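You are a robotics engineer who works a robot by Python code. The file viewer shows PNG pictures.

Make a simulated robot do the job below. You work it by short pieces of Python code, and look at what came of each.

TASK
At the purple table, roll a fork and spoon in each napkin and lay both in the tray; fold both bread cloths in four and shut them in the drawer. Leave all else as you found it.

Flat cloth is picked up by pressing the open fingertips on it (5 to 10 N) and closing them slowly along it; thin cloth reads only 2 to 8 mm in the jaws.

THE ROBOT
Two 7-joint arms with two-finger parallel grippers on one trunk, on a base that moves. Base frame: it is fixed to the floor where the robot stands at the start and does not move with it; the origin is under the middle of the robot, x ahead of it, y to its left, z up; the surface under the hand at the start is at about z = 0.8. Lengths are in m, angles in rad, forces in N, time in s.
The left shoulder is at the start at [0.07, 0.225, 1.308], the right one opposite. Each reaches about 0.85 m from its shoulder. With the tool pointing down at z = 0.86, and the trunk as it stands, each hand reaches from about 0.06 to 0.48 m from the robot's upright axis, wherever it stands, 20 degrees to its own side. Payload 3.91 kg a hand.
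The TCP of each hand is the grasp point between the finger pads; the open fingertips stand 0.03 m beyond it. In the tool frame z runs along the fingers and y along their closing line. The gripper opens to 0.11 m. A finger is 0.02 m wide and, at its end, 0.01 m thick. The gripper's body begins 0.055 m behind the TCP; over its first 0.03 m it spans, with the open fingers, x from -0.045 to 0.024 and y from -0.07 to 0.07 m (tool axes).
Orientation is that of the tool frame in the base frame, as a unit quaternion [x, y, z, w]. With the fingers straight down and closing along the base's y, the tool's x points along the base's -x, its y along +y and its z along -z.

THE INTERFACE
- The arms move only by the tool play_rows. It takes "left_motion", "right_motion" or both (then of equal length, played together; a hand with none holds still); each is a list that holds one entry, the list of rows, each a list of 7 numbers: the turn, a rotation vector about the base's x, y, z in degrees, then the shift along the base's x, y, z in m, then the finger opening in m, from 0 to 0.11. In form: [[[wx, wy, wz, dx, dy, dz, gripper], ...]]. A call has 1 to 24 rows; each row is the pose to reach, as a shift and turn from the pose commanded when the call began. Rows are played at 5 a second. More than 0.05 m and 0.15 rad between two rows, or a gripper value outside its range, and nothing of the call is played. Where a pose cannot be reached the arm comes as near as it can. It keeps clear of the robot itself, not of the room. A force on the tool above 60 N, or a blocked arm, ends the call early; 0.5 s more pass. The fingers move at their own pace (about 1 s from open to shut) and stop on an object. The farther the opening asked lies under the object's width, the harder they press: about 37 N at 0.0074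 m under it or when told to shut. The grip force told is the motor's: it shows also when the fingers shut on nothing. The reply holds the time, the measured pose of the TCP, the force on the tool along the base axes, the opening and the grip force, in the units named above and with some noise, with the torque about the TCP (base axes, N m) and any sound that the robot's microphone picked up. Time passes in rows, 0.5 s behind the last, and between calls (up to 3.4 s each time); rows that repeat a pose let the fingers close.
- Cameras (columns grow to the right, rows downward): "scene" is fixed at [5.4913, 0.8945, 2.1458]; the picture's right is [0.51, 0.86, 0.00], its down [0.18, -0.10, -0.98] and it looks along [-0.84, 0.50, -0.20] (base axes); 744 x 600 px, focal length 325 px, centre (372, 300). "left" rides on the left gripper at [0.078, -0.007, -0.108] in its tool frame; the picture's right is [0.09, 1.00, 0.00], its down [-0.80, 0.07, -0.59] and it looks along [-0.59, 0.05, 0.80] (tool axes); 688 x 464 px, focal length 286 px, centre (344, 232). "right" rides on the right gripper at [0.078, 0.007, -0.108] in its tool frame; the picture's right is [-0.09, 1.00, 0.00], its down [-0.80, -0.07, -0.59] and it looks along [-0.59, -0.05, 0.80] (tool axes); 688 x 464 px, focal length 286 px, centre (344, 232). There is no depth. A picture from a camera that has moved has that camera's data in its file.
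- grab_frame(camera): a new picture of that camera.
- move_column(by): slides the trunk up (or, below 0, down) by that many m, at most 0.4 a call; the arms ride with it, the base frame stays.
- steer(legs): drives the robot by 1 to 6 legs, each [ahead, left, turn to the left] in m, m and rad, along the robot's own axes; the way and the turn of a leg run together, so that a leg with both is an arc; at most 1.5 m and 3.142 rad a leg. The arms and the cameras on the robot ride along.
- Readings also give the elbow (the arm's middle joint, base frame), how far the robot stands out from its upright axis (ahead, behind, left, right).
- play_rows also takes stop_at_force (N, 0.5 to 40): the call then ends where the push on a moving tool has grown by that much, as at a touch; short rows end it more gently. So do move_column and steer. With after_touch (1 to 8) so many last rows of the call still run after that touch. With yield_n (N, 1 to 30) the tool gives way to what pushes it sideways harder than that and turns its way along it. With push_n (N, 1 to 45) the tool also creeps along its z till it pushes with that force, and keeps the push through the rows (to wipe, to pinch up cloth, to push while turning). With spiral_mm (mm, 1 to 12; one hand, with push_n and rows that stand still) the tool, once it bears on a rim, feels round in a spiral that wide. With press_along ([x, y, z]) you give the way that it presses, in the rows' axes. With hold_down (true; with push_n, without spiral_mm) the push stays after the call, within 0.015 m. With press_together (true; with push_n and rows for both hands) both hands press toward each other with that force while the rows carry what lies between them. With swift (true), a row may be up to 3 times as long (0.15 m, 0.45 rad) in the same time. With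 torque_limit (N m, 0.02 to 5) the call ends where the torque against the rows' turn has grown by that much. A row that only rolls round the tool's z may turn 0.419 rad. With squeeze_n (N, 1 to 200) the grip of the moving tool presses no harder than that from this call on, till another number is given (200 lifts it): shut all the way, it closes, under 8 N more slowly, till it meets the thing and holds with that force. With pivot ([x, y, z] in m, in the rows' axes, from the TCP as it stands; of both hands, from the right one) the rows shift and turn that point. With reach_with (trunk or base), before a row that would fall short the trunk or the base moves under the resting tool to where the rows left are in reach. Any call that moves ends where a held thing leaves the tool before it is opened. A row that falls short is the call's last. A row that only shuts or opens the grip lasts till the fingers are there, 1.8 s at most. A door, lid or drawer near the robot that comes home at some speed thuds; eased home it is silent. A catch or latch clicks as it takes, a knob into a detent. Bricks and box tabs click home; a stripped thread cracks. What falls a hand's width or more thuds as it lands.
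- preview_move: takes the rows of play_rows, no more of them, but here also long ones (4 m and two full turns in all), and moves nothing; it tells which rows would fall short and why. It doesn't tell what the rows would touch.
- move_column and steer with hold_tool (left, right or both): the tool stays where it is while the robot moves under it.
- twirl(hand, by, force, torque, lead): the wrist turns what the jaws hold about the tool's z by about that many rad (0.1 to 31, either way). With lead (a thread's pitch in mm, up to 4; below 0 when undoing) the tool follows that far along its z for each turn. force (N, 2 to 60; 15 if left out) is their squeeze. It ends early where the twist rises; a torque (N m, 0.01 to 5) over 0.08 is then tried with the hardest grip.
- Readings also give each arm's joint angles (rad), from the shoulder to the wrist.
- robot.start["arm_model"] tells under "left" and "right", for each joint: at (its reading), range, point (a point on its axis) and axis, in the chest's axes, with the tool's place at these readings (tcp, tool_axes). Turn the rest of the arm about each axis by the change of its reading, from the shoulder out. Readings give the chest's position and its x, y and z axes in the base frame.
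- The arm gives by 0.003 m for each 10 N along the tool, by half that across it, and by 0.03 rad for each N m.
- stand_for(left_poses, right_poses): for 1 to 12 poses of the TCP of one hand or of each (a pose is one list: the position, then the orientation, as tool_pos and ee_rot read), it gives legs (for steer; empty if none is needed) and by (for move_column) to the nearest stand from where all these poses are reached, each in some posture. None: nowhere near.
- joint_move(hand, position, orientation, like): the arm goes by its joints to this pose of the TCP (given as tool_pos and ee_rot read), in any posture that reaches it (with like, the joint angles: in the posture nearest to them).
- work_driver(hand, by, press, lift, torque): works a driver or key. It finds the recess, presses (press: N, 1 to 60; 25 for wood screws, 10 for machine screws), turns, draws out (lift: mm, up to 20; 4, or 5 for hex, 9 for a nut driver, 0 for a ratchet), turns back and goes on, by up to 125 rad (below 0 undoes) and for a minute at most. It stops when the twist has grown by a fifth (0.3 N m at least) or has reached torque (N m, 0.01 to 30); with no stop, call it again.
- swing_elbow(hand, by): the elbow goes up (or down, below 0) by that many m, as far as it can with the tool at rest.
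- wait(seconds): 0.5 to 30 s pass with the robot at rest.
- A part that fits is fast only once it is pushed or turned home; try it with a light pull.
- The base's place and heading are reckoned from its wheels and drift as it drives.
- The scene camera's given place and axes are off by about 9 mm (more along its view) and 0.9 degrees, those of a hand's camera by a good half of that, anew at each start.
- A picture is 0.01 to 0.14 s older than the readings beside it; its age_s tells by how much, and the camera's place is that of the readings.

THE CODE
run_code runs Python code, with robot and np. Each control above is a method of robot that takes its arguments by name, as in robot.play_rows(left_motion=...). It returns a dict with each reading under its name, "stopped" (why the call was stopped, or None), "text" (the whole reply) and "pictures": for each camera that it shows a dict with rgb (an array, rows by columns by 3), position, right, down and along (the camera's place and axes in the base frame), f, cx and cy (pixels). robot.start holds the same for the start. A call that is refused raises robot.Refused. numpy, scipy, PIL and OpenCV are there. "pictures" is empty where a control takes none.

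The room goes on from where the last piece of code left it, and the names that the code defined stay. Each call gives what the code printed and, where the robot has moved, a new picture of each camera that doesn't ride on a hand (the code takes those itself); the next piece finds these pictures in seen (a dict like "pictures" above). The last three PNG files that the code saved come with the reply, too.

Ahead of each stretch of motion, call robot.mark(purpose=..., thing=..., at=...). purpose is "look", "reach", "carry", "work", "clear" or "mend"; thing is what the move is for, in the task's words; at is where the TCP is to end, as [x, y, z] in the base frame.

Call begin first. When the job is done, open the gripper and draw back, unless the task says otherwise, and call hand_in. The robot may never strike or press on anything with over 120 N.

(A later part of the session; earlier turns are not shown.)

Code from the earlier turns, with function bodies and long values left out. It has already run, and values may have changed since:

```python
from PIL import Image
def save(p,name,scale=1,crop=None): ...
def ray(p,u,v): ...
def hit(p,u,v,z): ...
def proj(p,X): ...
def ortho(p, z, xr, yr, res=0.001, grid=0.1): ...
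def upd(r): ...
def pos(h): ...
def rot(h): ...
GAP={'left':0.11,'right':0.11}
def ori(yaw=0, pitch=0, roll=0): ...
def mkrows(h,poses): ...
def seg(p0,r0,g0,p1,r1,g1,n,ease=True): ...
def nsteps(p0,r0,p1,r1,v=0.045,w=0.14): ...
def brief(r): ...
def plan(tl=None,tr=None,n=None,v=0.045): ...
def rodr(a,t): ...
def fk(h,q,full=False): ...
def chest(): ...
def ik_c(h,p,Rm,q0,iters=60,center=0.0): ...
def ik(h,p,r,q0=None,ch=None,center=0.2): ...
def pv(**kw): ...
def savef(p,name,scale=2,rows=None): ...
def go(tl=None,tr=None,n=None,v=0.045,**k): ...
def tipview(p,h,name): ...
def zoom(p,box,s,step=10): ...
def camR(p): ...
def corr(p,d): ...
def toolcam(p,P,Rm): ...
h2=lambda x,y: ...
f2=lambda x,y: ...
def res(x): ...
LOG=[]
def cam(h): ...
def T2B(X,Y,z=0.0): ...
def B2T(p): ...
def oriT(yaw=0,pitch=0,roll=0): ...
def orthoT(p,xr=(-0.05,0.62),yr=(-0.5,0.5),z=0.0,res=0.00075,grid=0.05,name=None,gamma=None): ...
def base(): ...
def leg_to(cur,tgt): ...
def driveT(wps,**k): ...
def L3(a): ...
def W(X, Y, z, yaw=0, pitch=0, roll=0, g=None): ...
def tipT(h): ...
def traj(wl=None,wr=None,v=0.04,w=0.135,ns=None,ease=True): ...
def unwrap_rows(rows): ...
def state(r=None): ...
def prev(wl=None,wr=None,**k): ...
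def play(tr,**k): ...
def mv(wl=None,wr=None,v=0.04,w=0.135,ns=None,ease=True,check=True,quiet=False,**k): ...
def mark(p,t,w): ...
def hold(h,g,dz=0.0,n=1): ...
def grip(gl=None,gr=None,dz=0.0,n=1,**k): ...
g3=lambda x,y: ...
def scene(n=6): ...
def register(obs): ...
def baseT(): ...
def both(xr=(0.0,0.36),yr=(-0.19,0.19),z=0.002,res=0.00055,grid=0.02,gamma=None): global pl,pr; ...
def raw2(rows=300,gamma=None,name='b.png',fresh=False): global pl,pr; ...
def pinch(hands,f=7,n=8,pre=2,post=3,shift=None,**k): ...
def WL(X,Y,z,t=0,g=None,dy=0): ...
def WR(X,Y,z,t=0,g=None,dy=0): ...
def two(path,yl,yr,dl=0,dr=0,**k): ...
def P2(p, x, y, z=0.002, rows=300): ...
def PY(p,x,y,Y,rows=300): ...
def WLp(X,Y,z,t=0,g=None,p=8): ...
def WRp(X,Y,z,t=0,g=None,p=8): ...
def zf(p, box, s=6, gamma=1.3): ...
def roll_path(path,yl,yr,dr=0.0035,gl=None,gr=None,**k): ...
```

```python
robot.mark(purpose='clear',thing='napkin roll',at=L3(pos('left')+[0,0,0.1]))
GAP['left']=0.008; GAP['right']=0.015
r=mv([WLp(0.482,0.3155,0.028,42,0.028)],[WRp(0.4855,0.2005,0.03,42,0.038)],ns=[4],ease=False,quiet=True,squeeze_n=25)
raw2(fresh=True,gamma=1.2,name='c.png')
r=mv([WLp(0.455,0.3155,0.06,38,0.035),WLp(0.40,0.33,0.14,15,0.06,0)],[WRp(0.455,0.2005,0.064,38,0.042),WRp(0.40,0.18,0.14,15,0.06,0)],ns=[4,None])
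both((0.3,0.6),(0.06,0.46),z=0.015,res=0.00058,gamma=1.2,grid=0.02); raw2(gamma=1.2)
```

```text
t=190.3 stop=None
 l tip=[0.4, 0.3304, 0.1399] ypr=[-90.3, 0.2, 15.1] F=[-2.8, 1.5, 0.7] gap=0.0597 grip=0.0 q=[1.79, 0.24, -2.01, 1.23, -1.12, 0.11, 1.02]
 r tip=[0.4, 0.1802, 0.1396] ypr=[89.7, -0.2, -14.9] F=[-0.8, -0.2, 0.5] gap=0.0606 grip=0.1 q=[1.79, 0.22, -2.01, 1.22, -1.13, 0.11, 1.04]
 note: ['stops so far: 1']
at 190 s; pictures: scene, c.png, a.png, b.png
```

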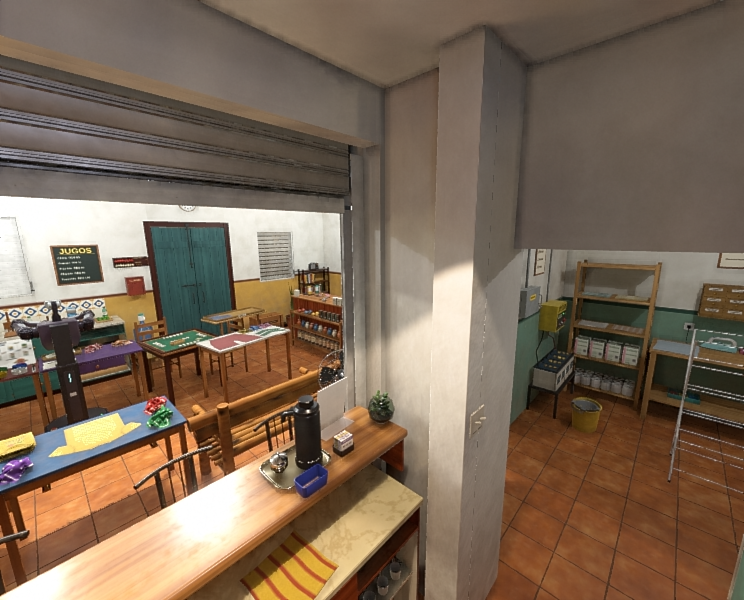

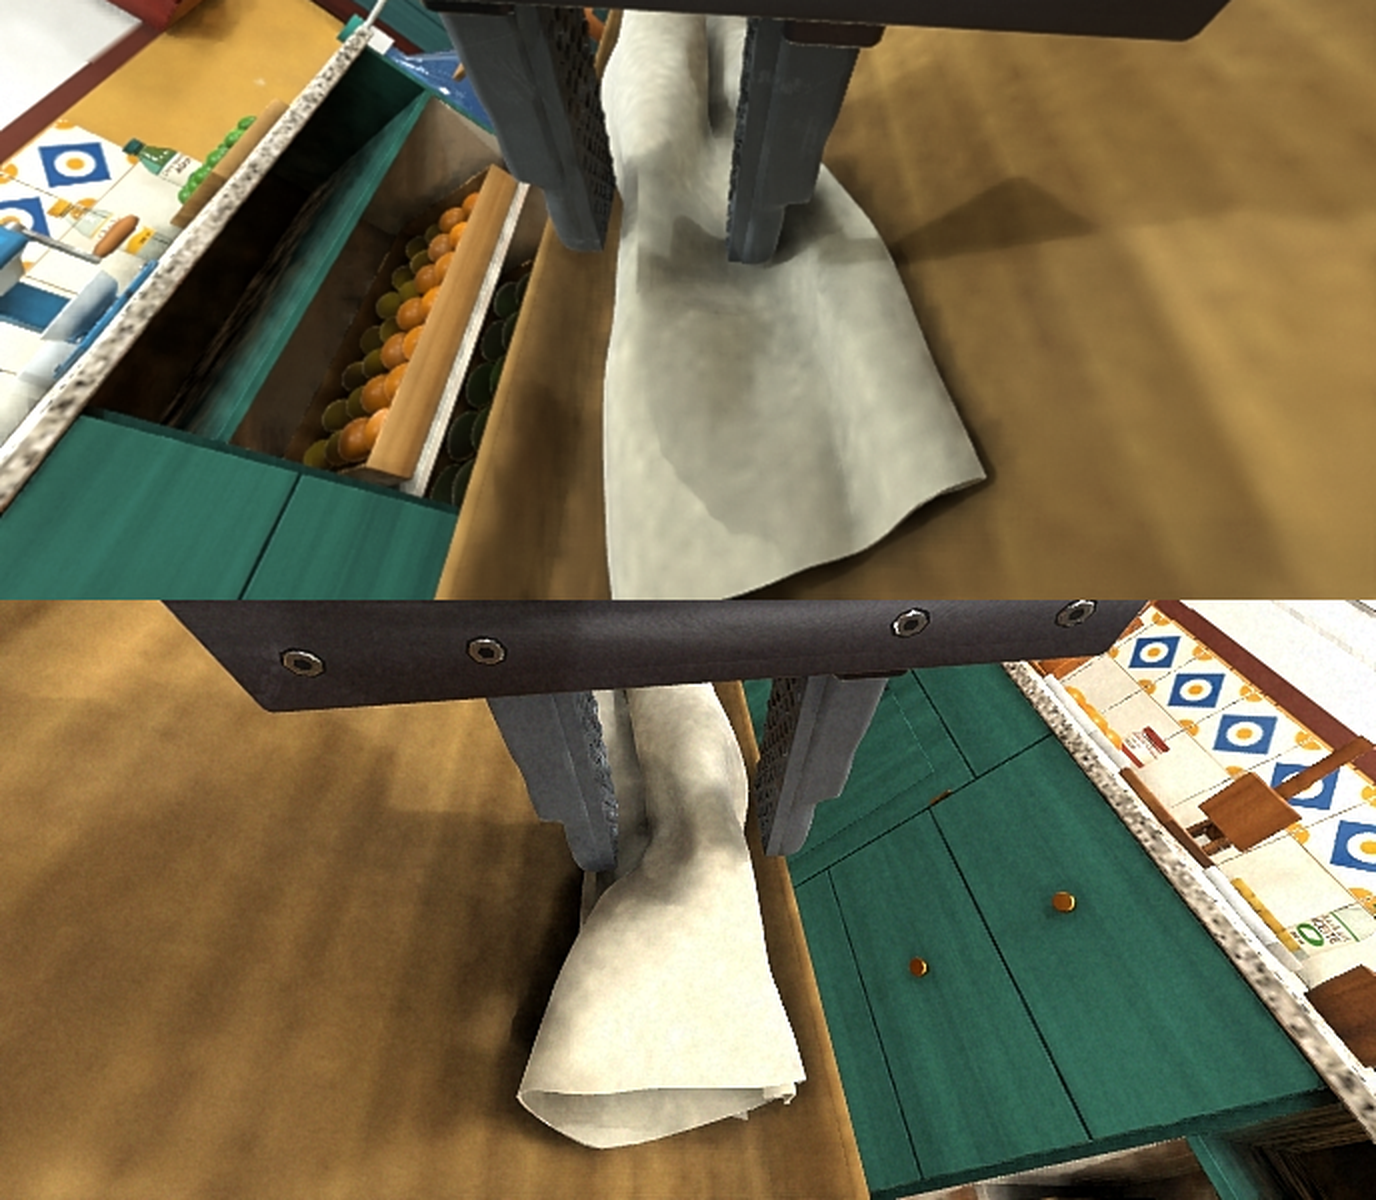

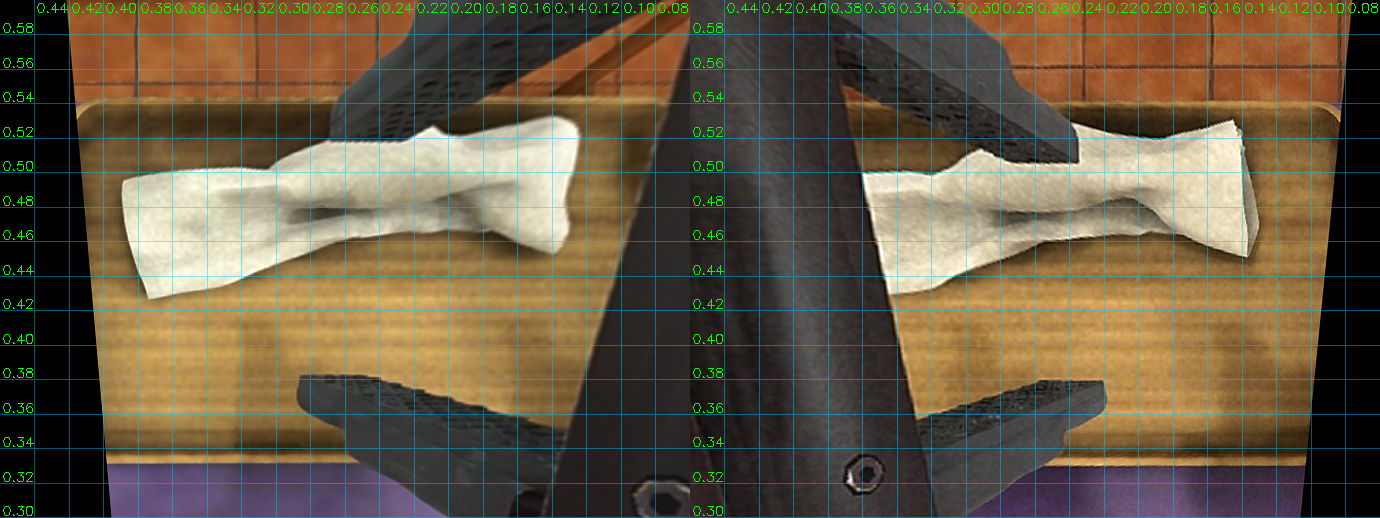

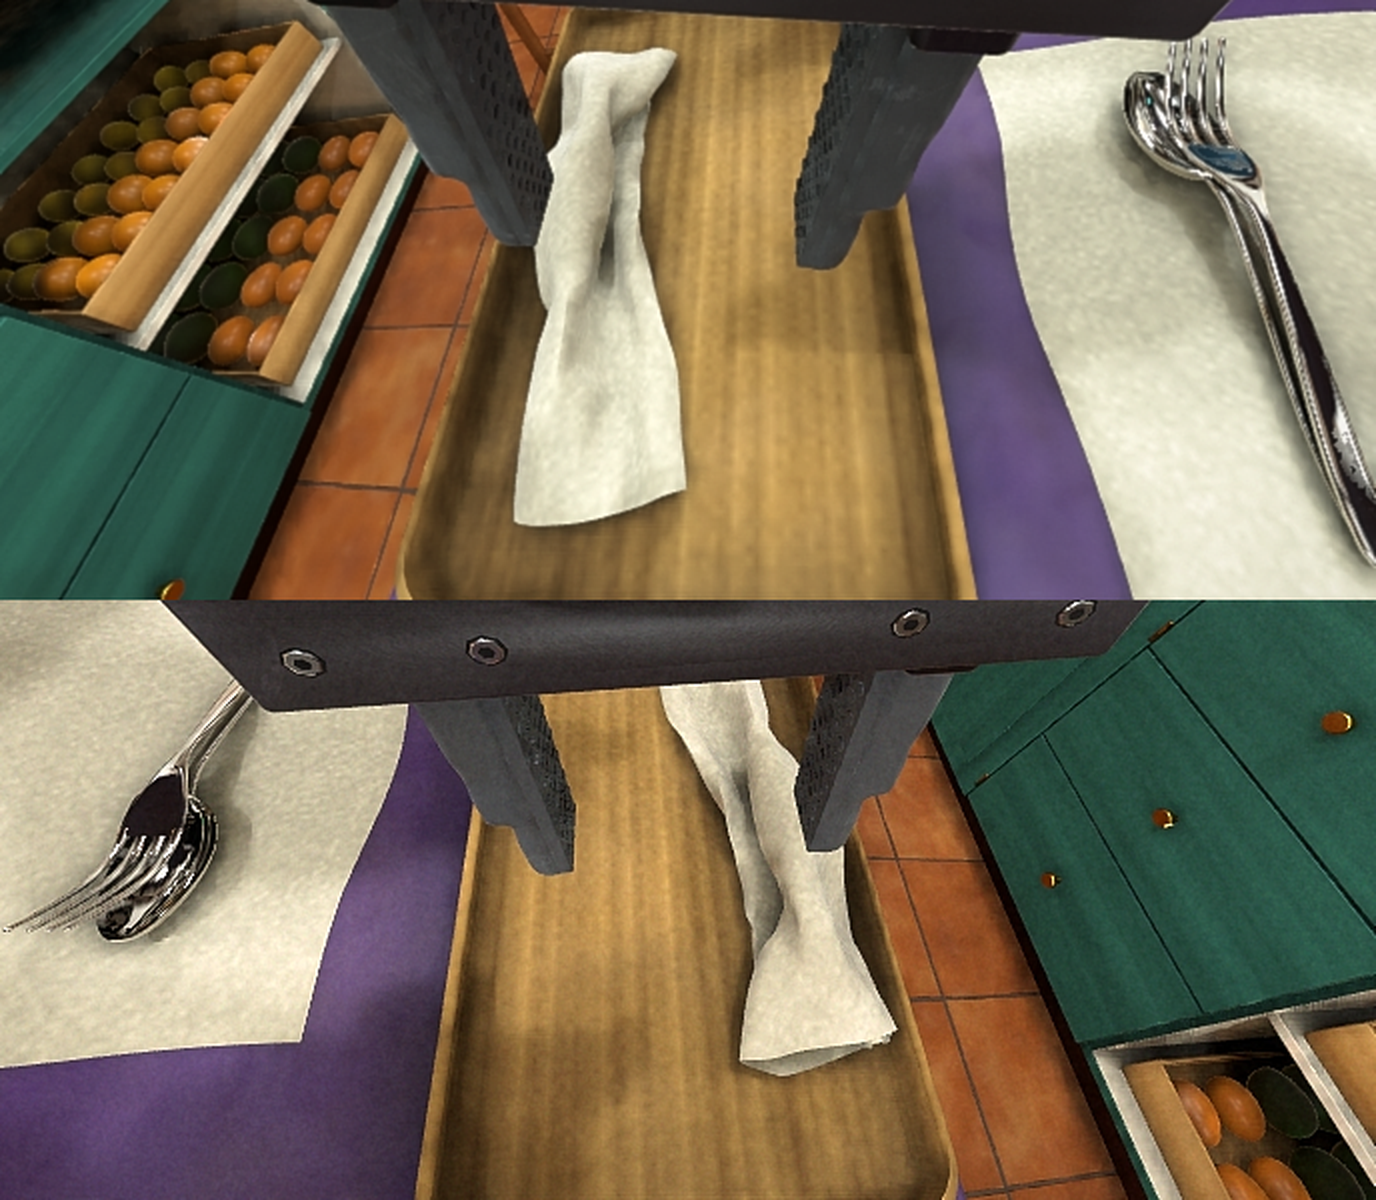

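```python
def avgcam(h,n=6):
    ps=[cam(h) for i in range(n)]; q=dict(ps[0]); q['rgb']=np.mean([p['rgb'] for p in ps],0).astype(np.uint8); return q
def enh(a,lo=100,hi=255):
    return np.clip((a.astype(float)-lo)/(hi-lo)*255,0,255).astype(np.uint8)
pl=avgcam('left'); pr=avgcam('right')
Image.fromarray(np.hstack([enh(zf(pl,(480,20,740,560),4,1)),enh(zf(pr,(640,60,920,600),4,1))])).save('a.png')
pc=[p for p in LOG if p['hand']=='left'][-8]
Image.fromarray(enh(zf(pc,(560,100,1040,600),4,1),80,230)).save('b.png')
```

```text
at 190 s; pictures: a.png, b.png
```

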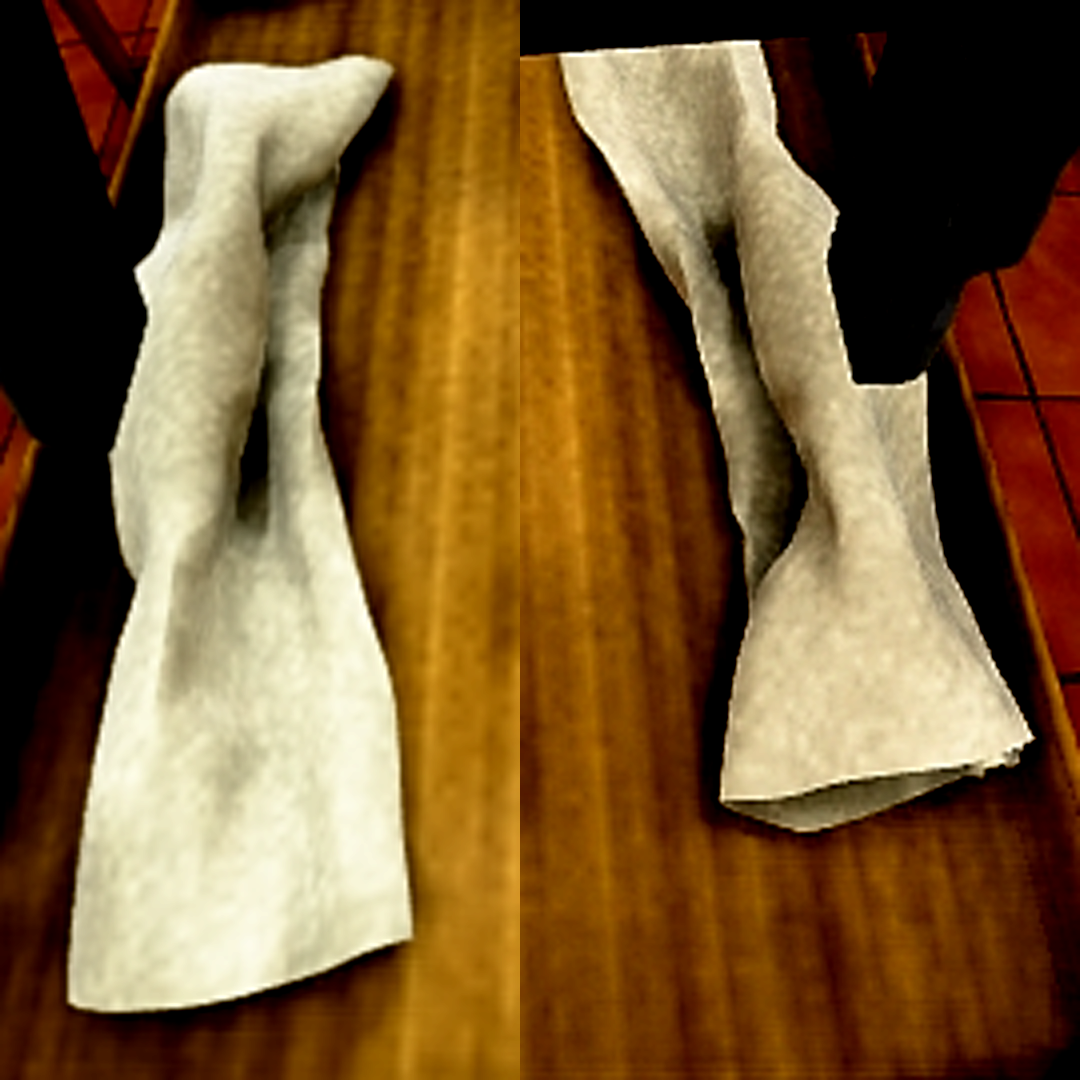

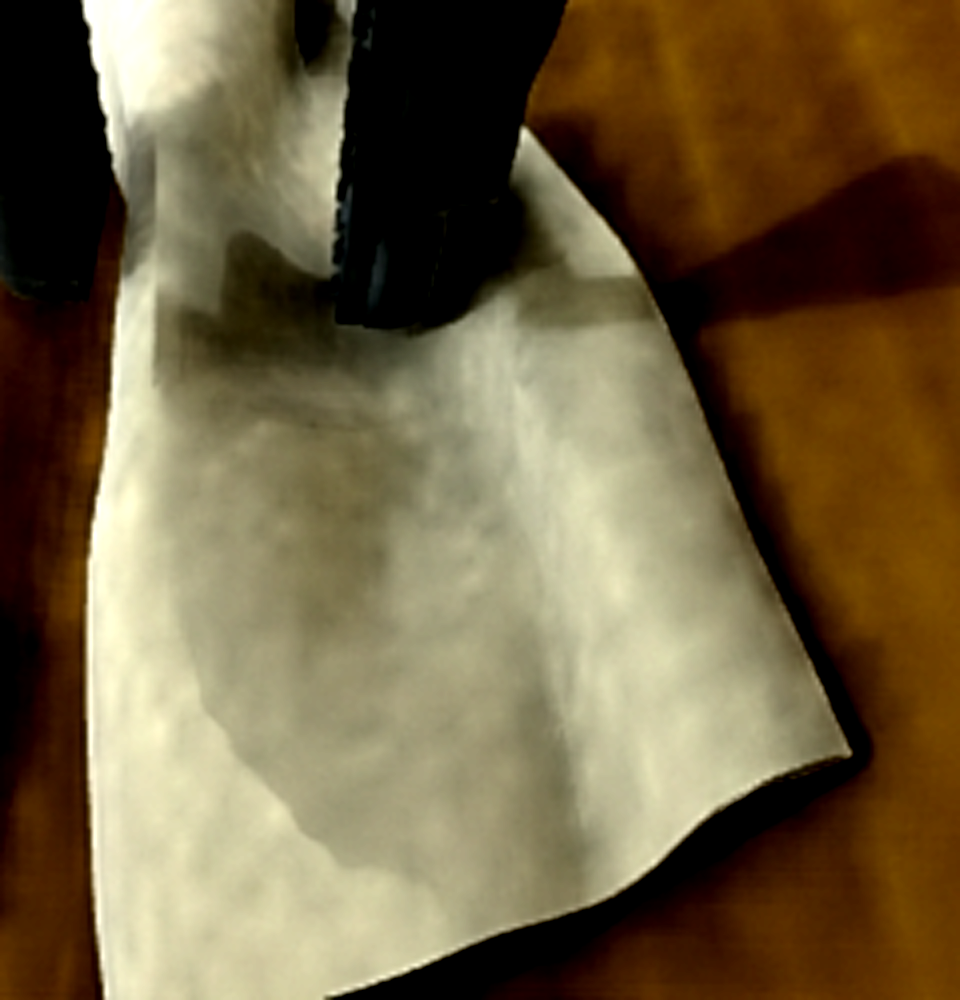

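```python
wl=[WL(0.30,0.39,0.10,0,0.03),WL(0.272,0.395,0.055,0,0.018)]; wr=[WR(0.30,0.178,0.10,0,0.03),WR(0.27,0.178,0.055,0,0.018)]
mark('reach','second napkin',wl[-1])
r=mv(wl,wr,ns=[4,4])
pl=cam('left'); pr=cam('right')
Image.fromarray(np.hstack([orthoT(pl,(0.16,0.34),(0.28,0.46),0.002,0.00027,0.02),orthoT(pr,(0.16,0.34),(0.11,0.29),0.002,0.00027,0.02)])).save('a.png'); raw2(gamma=1.3)
```

```text
t=192.6 stop=None
 l tip=[0.2719, 0.395, 0.0546] ypr=[-89.9, -0.1, -0.4] F=[-2.2, -0.2, 1.7] gap=0.0177 grip=0.1 q=[1.69, 0.48, -2.05, 1.55, -1.15, 0.12, 1.06]
 r tip=[0.2697, 0.1778, 0.0546] ypr=[90.2, 0.1, -0.2] F=[-2.4, -1.6, -0.1] gap=0.0177 grip=0.0 q=[1.66, 0.32, -2.0, 1.49, -1.17, 0.11, 1.17]
 note: ['stops so far: 1']
at 193 s; pictures: scene, a.png, b.png
```

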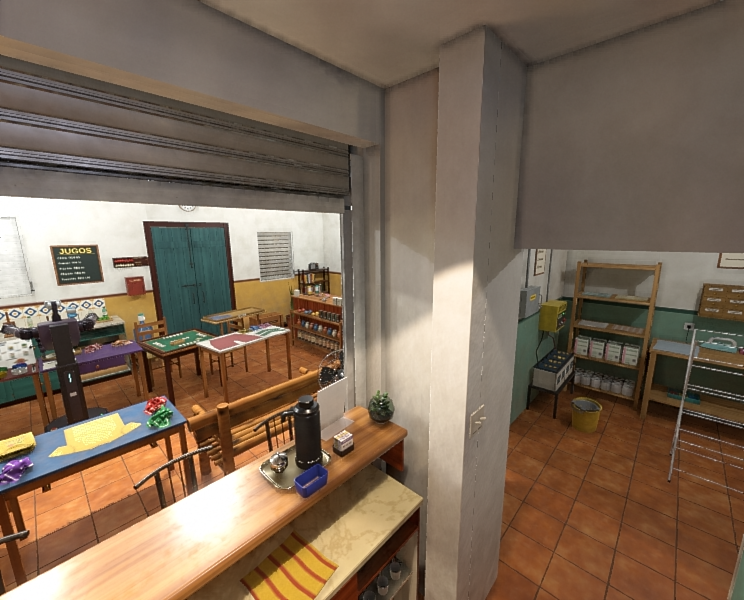

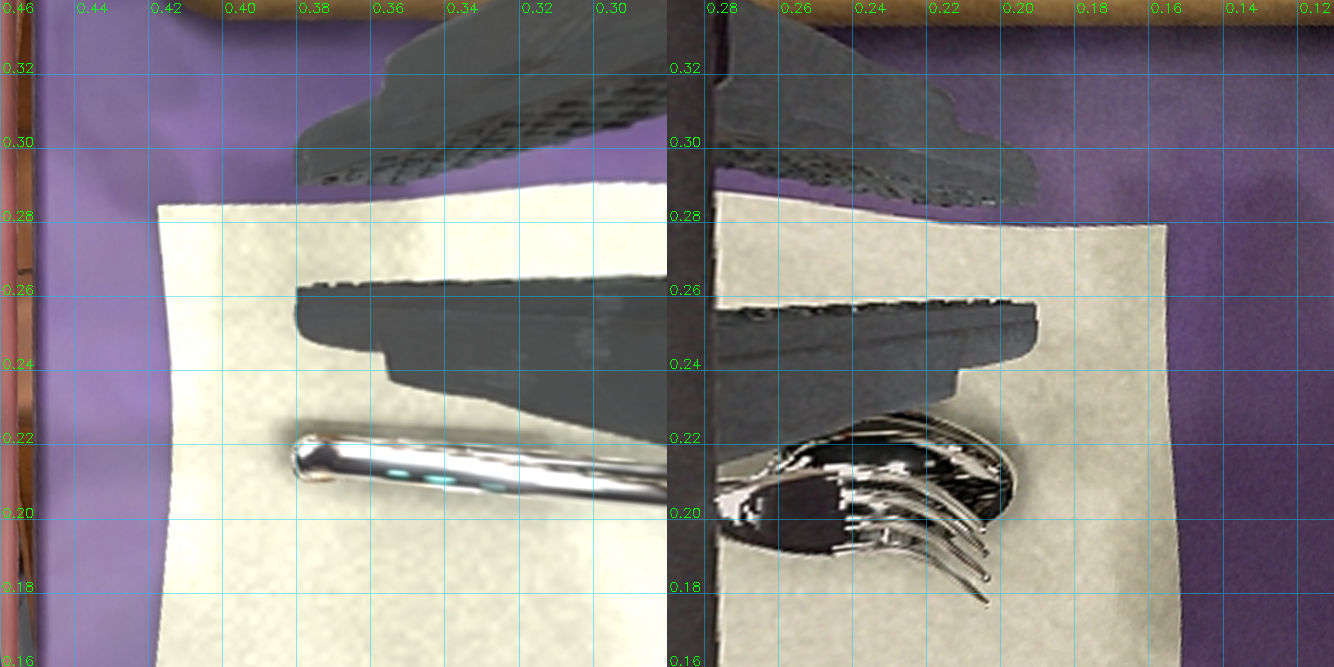

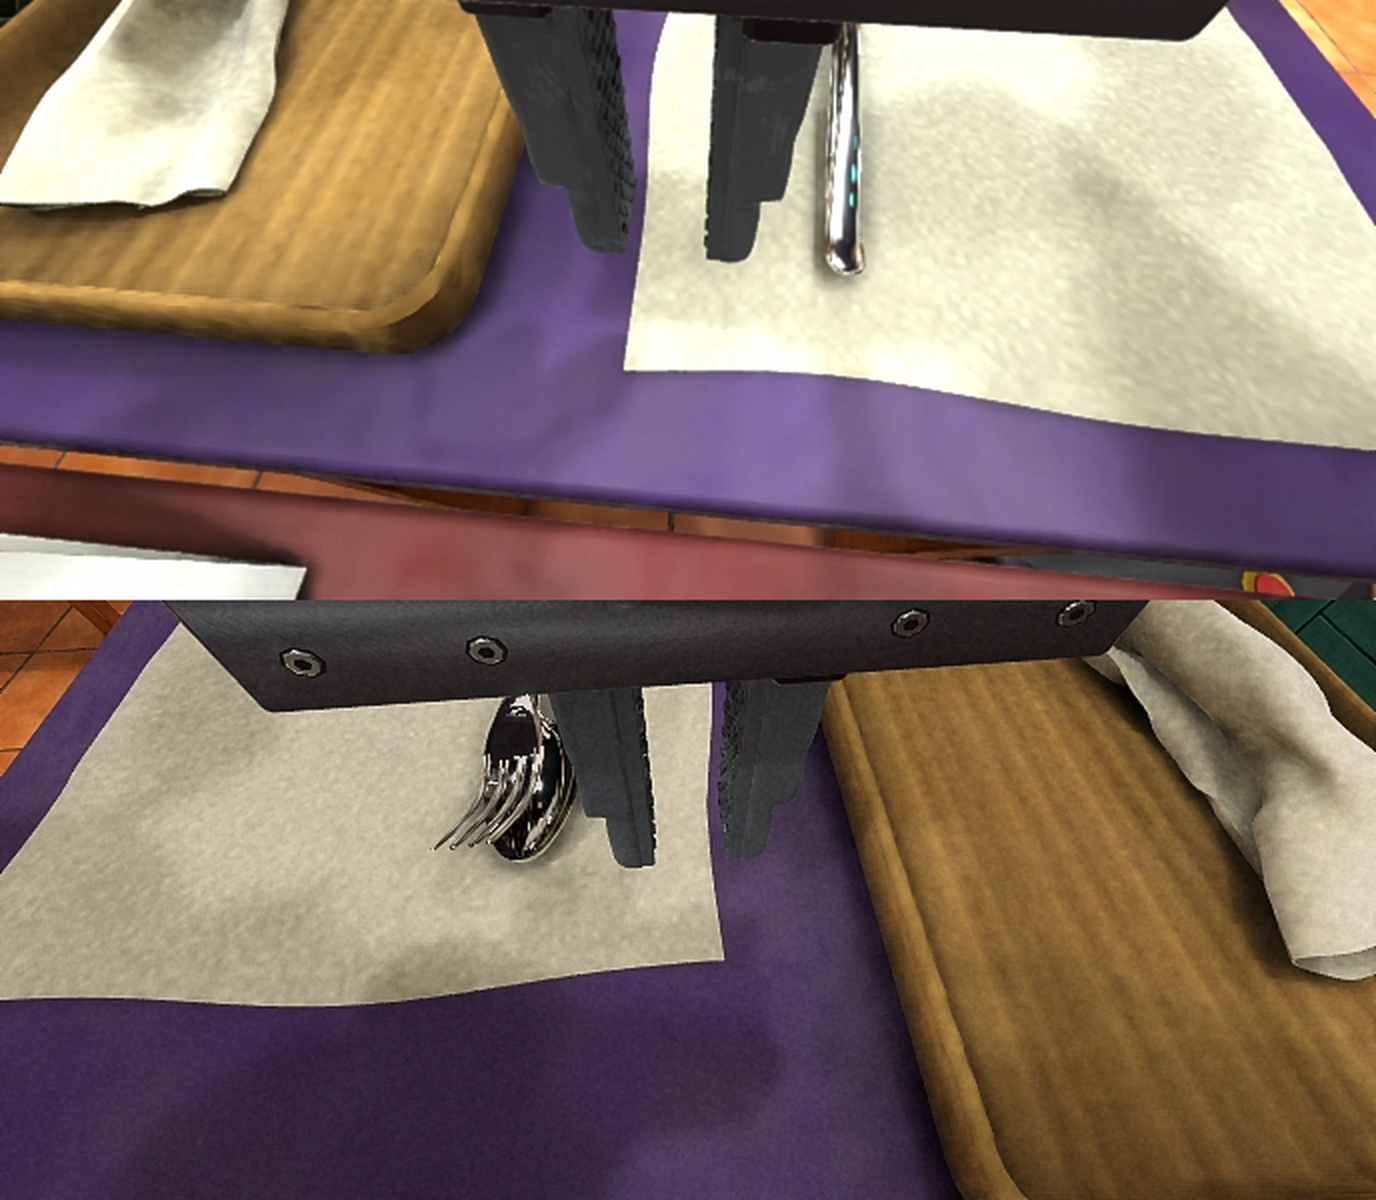

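```python
def dT(dx,dy=0,dz=0): return T2B(dx,dy,dz)-T2B(0,0,0)
r=mv([WL(0.2735,0.396,0.012),WL(0.2735,0.396,0.003)],[WR(0.2675,0.176,0.012),WR(0.2675,0.176,0.003)],ns=[None,2],quiet=True)
r=pinch(['left','right'],n=6,shift={'left':dT(-0.008),'right':dT(-0.008)})
raw2(fresh=True,gamma=1.5)
```

```text
t=197.1 stop=None
 l tip=[0.2671, 0.3956, 0.0016] ypr=[-89.8, 0.1, 0.5] F=[-3.0, 0.5, 5.8] gap=0.0000 grip=29.1 q=[1.58, 0.46, -2.07, 1.49, -1.06, 0.04, 1.03]
 r tip=[0.2615, 0.1766, 0.0014] ypr=[90.1, -0.0, -0.6] F=[-3.2, -0.3, 8.1] gap=0.0000 grip=4.7 q=[1.56, 0.3, -2.06, 1.44, -1.08, 0.04, 1.16]
 note: ['stops so far: 1']
at 197 s; pictures: scene, b.png
```

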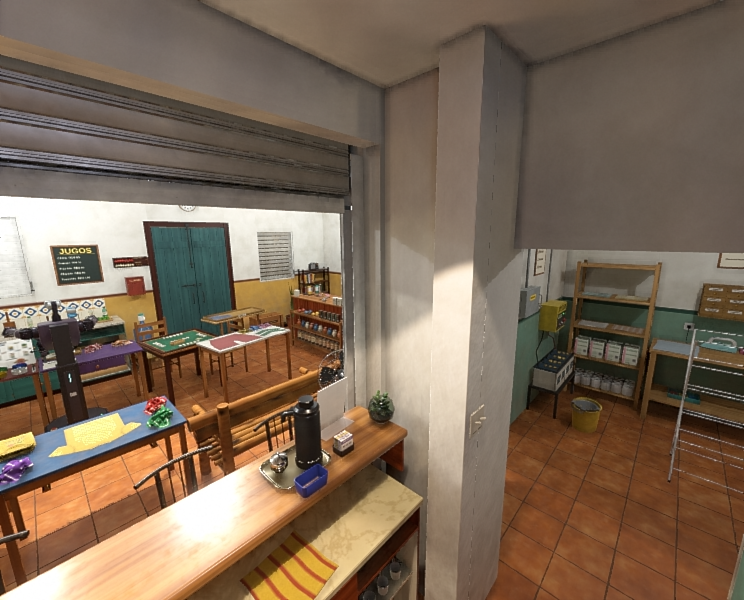

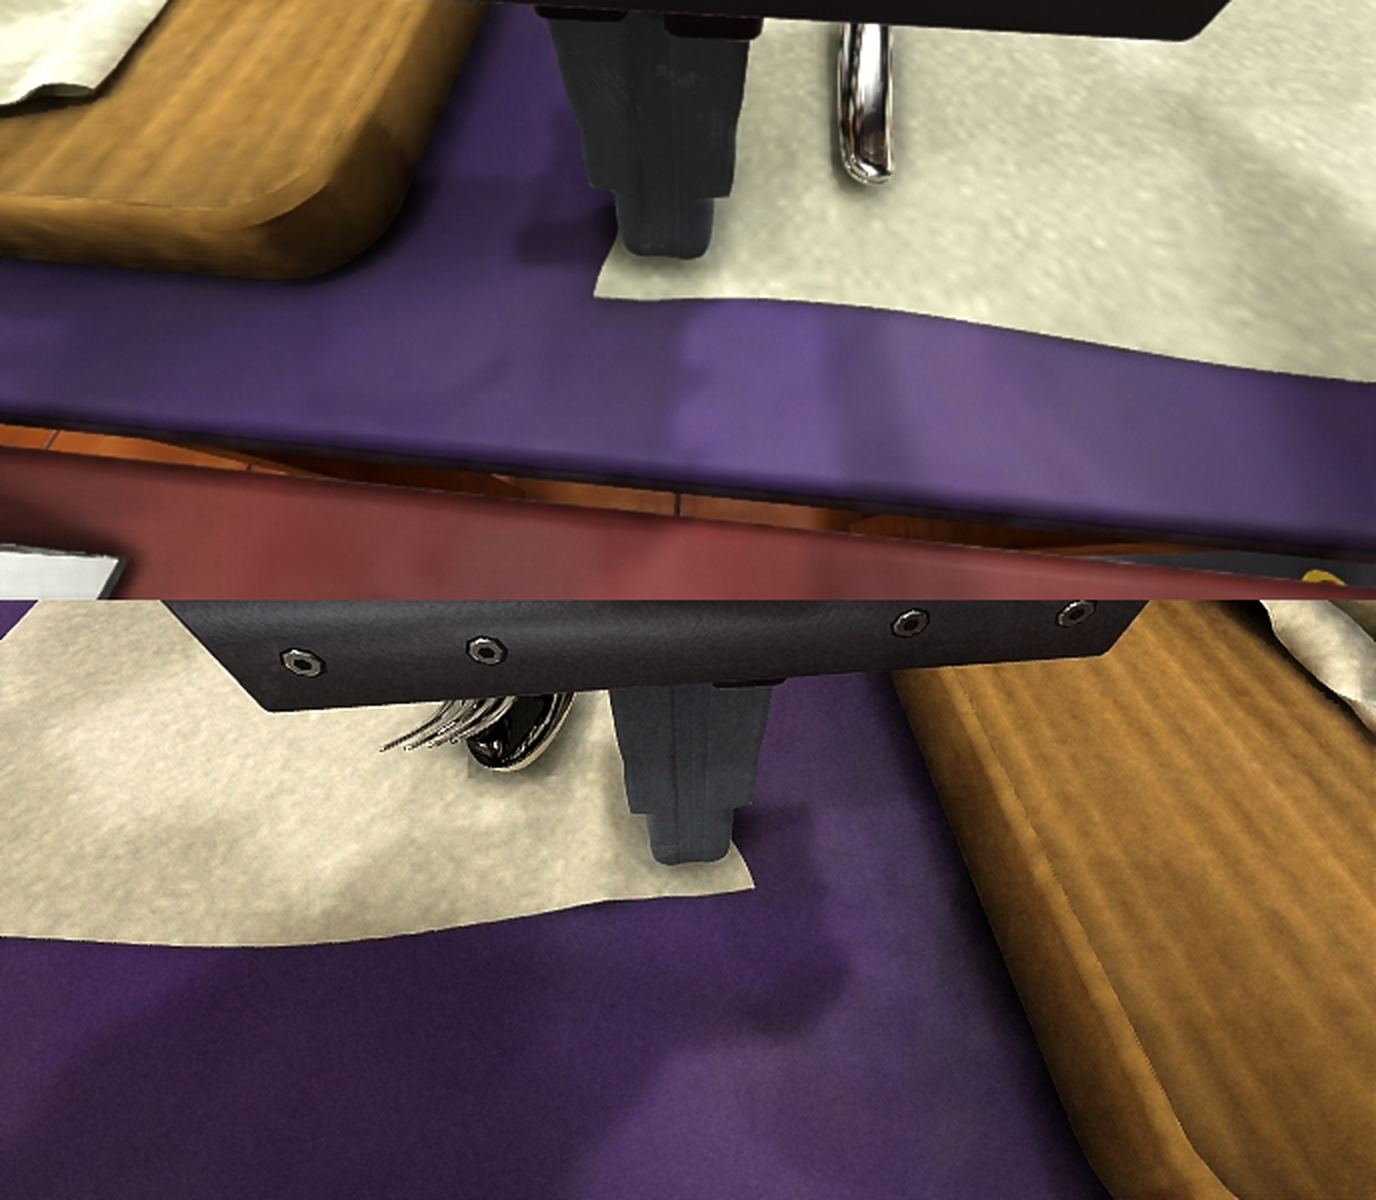

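```python
robot.mark(purpose='mend',thing='second napkin',at=L3(WL(0.266,0.396,0.002)[0]))
r=mv([WL(0.267,0.396,0.012,0,0.0),WL(0.2655,0.396,0.012,0,0.026)],[WR(0.261,0.176,0.012,0,0.0),WR(0.2595,0.176,0.012,0,0.026)],ns=[2,4],ease=False,quiet=True)
pl=cam('left'); pr=cam('right')
Image.fromarray(np.hstack([orthoT(pl,(0.16,0.34),(0.28,0.46),0.002,0.00027,0.02),orthoT(pr,(0.16,0.34),(0.11,0.29),0.002,0.00027,0.02)])).save('a.png'); state()
```

```text
t=200.0 stop=None
 l tip=[0.264, 0.3971, 0.0087] ypr=[-90.3, -0.1, -0.5] F=[-0.1, -1.2, 0.1] gap=0.0260 grip=0.0 q=[1.59, 0.47, -2.07, 1.5, -1.09, 0.05, 1.03]
 r tip=[0.2583, 0.1757, 0.0083] ypr=[90.1, -0.1, 0.3] F=[-1.9, -3.6, -0.2] gap=0.0260 grip=0.1 q=[1.57, 0.3, -2.05, 1.45, -1.1, 0.06, 1.17]
 note: ['stops so far: 1']
at 200 s; pictures: scene, a.png
```

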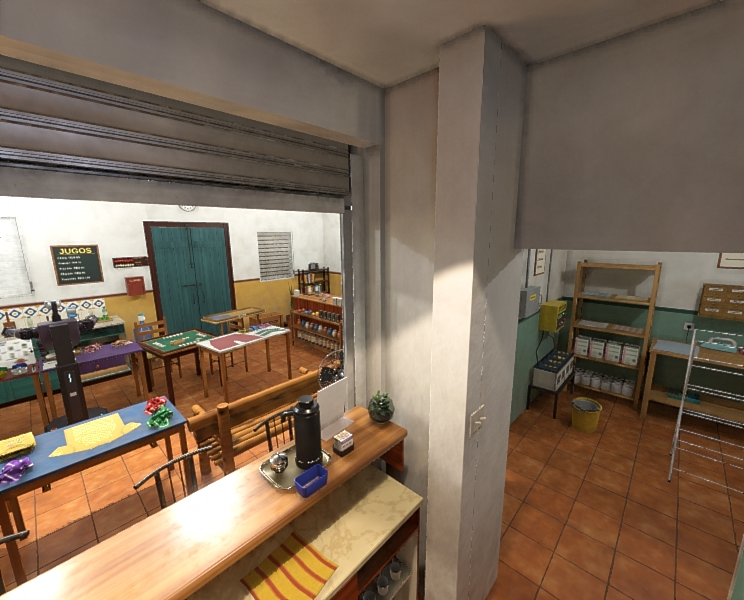

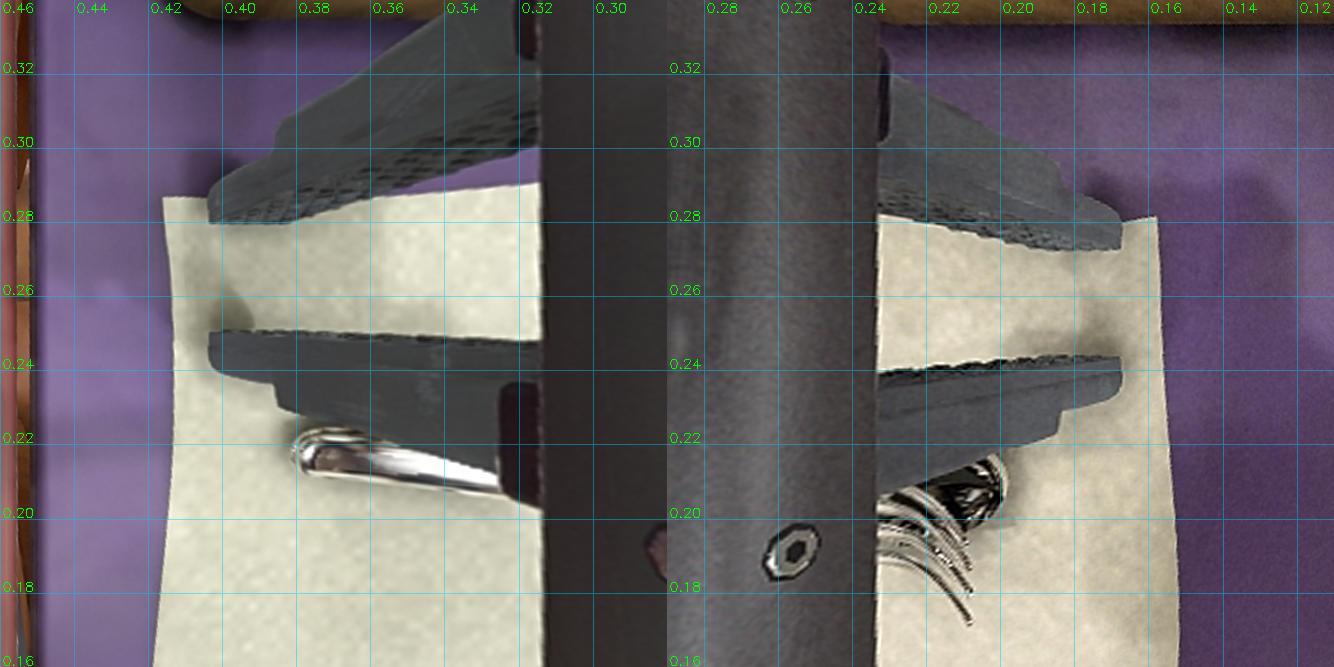

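```python
mark('reach','second napkin',WL(0.2665,0.396,0.002))
r=mv([WL(0.2665,0.396,0.003)],[WR(0.2595,0.177,0.003)],ns=[2],quiet=True)
r=pinch(['left','right'],n=8,shift={'left':dT(-0.009),'right':dT(-0.009)})
raw2(fresh=True,gamma=1.5)
```

```text
t=203.8 stop=None
 l tip=[0.2577, 0.3952, 0.0016] ypr=[-89.7, -0.2, 0.3] F=[-2.7, 2.4, 5.3] gap=0.0059 grip=22.5 q=[1.57, 0.48, -2.06, 1.52, -1.08, 0.01, 1.05]
 r tip=[0.2522, 0.1775, 0.0015] ypr=[90.1, 0.1, -0.1] F=[-1.4, -1.8, 6.0] gap=0.0021 grip=22.5 q=[1.56, 0.31, -2.04, 1.47, -1.09, 0.03, 1.18]
 note: ['stops so far: 1']
at 204 s; pictures: scene, b.png
```

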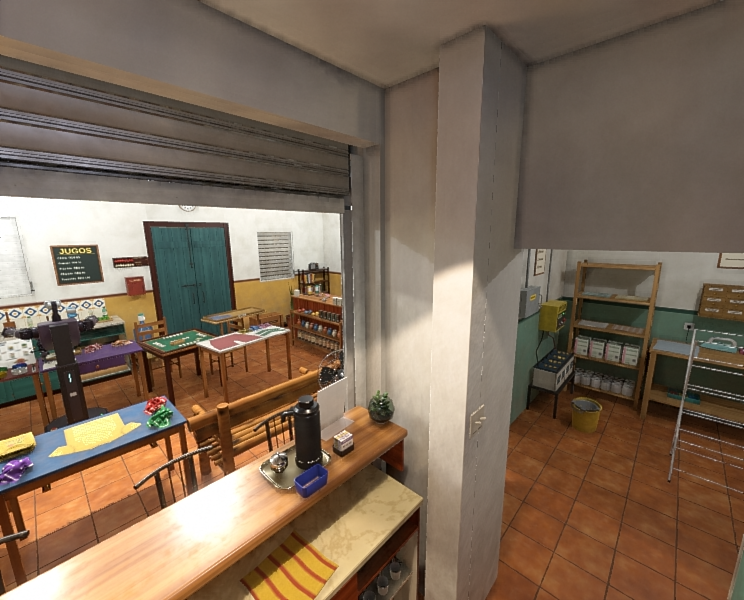

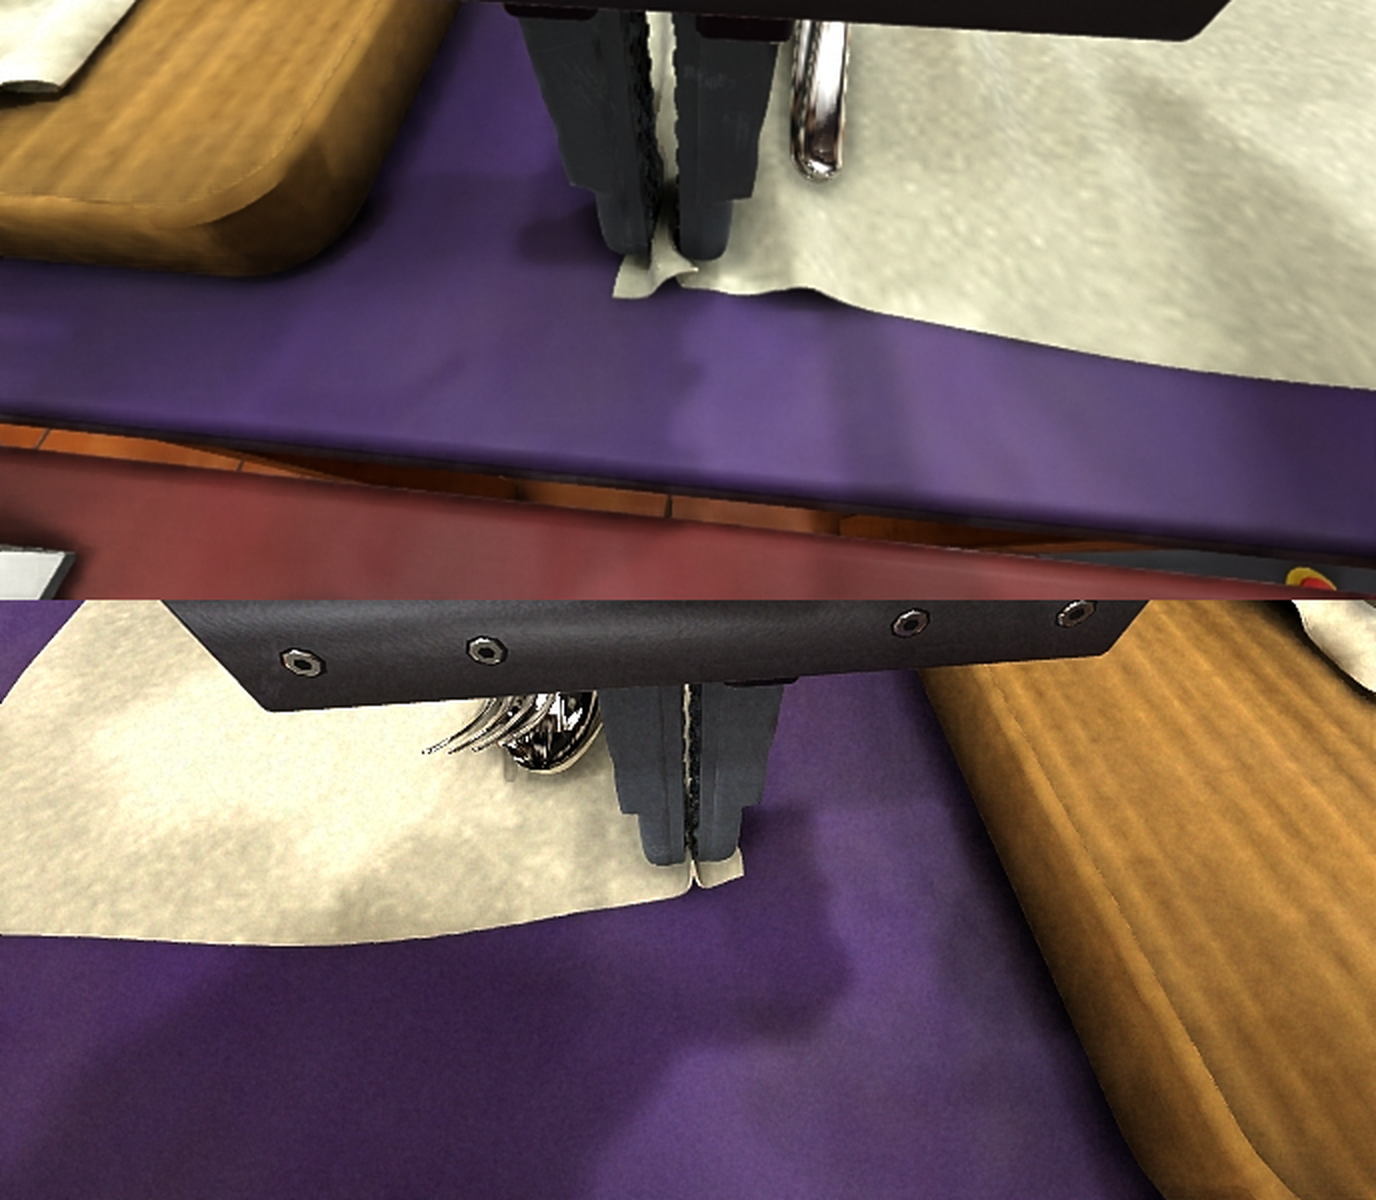

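```python
mark('work','second napkin',WL(0.205,0.396,0.005))
r=mv([WL(0.254,0.397,0.015),WL(0.24,0.398,0.019),WL(0.228,0.398,0.009)],[WR(0.25,0.176,0.015),WR(0.24,0.175,0.018),WR(0.230,0.175,0.009)],v=0.008,quiet=False)
raw2(fresh=True,gamma=1.5)
```

```text
t=205.6 stop=None
 l tip=[0.2278, 0.3972, 0.0077] ypr=[-90.0, 0.4, -0.1] F=[-2.7, 3.7, 1.6] gap=0.0059 grip=22.0 q=[1.58, 0.55, -2.05, 1.66, -1.09, -0.03, 1.1]
 r tip=[0.2283, 0.1752, 0.0059] ypr=[90.1, 0.2, 0.1] F=[-1.6, -2.7, 1.2] gap=0.0021 grip=22.8 q=[1.56, 0.36, -2.03, 1.58, -1.1, -0.01, 1.23]
 note: ['stops so far: 1']
at 206 s; pictures: scene, b.png
```

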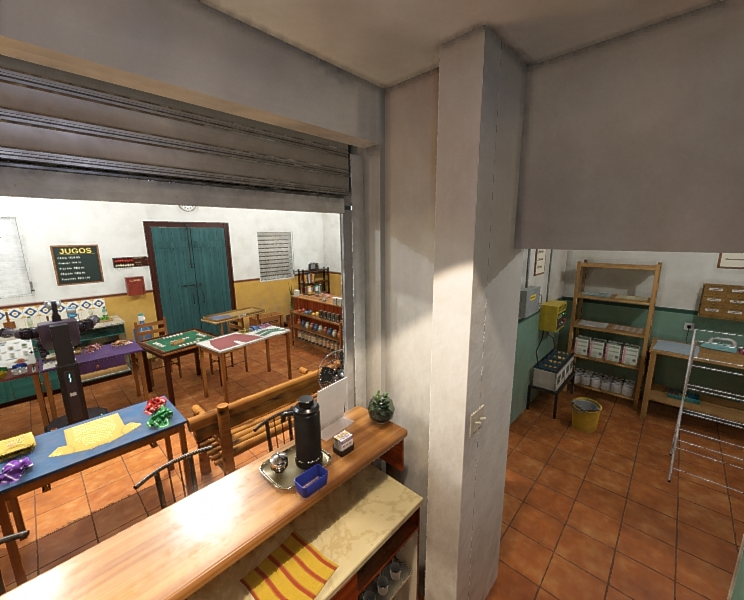

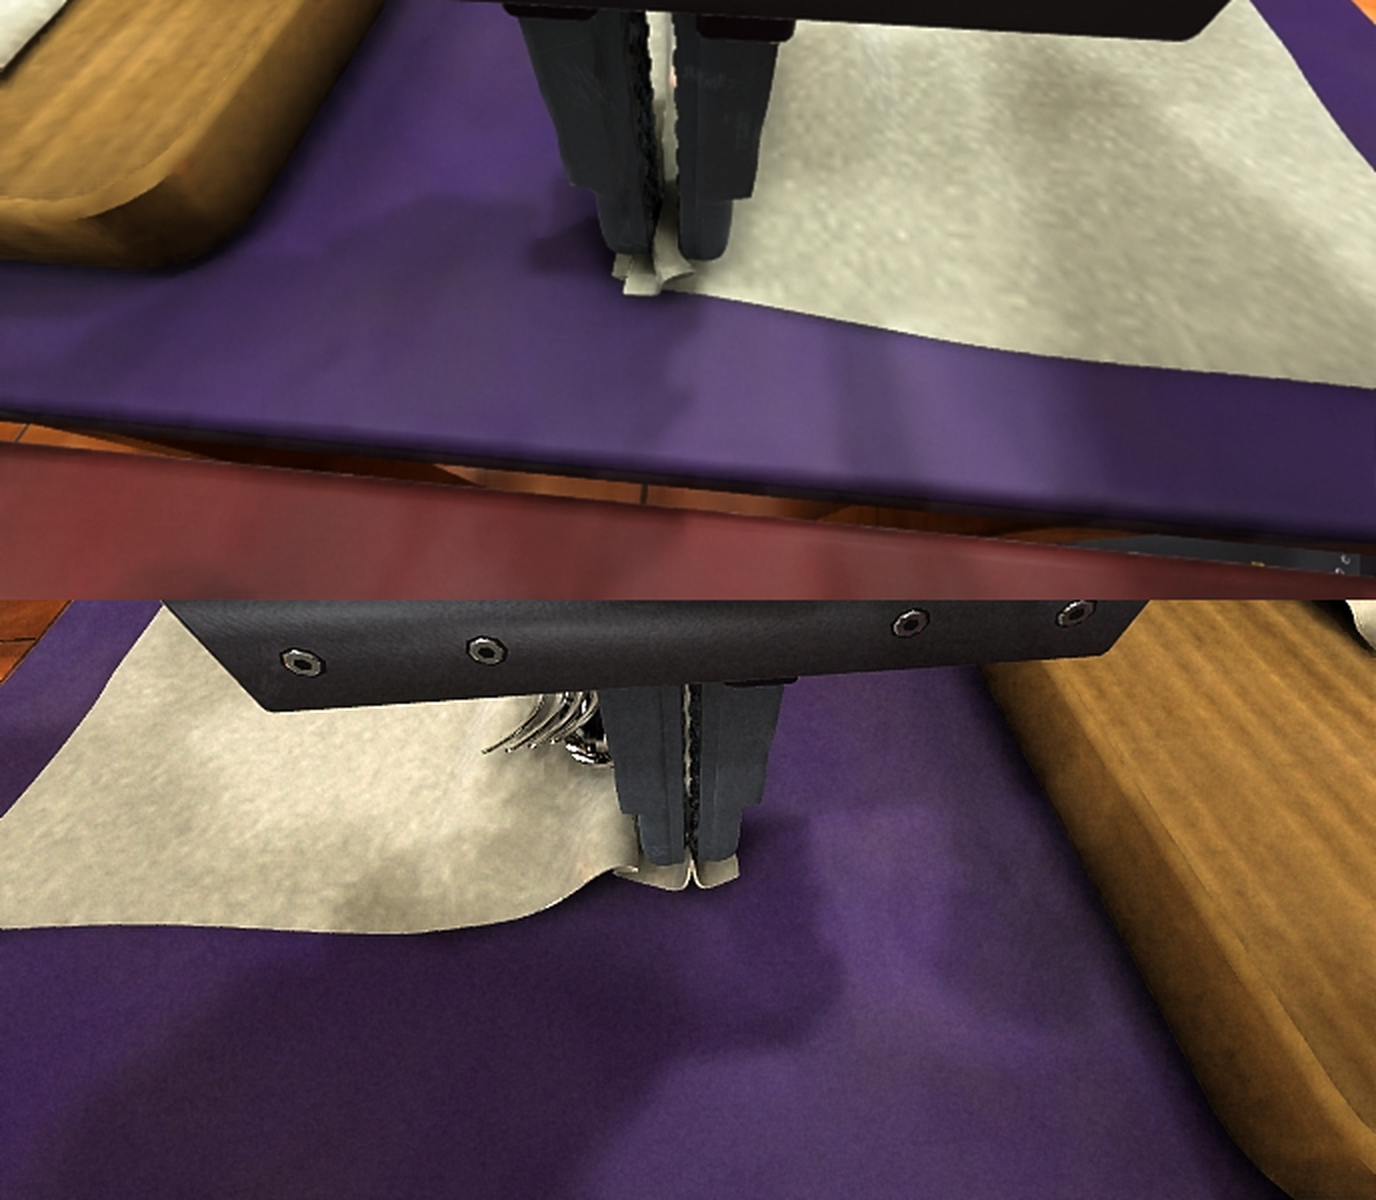

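```python
r=mv([WL(0.234,0.398,0.028,10),WL(0.218,0.398,0.025,28)],[WR(0.236,0.175,0.026,10),WR(0.222,0.175,0.023,28)],v=0.008,w=0.08)
raw2(fresh=True,gamma=1.5)
```

```text
t=208.1 stop=None
 l tip=[0.217, 0.3984, 0.0246] ypr=[-90.1, -0.0, 28.0] F=[-3.1, 5.0, 0.4] gap=0.0059 grip=22.3 q=[1.59, 0.7, -2.16, 2.07, -0.87, -0.72, 1.21]
 r tip=[0.2217, 0.1752, 0.023] ypr=[90.0, 0.1, -27.9] F=[-1.2, -3.2, 1.1] gap=0.0021 grip=22.1 q=[1.58, 0.41, -2.13, 1.96, -1.0, -0.68, 1.48]
 note: ['stops so far: 1']
at 208 s; pictures: scene, b.png
```

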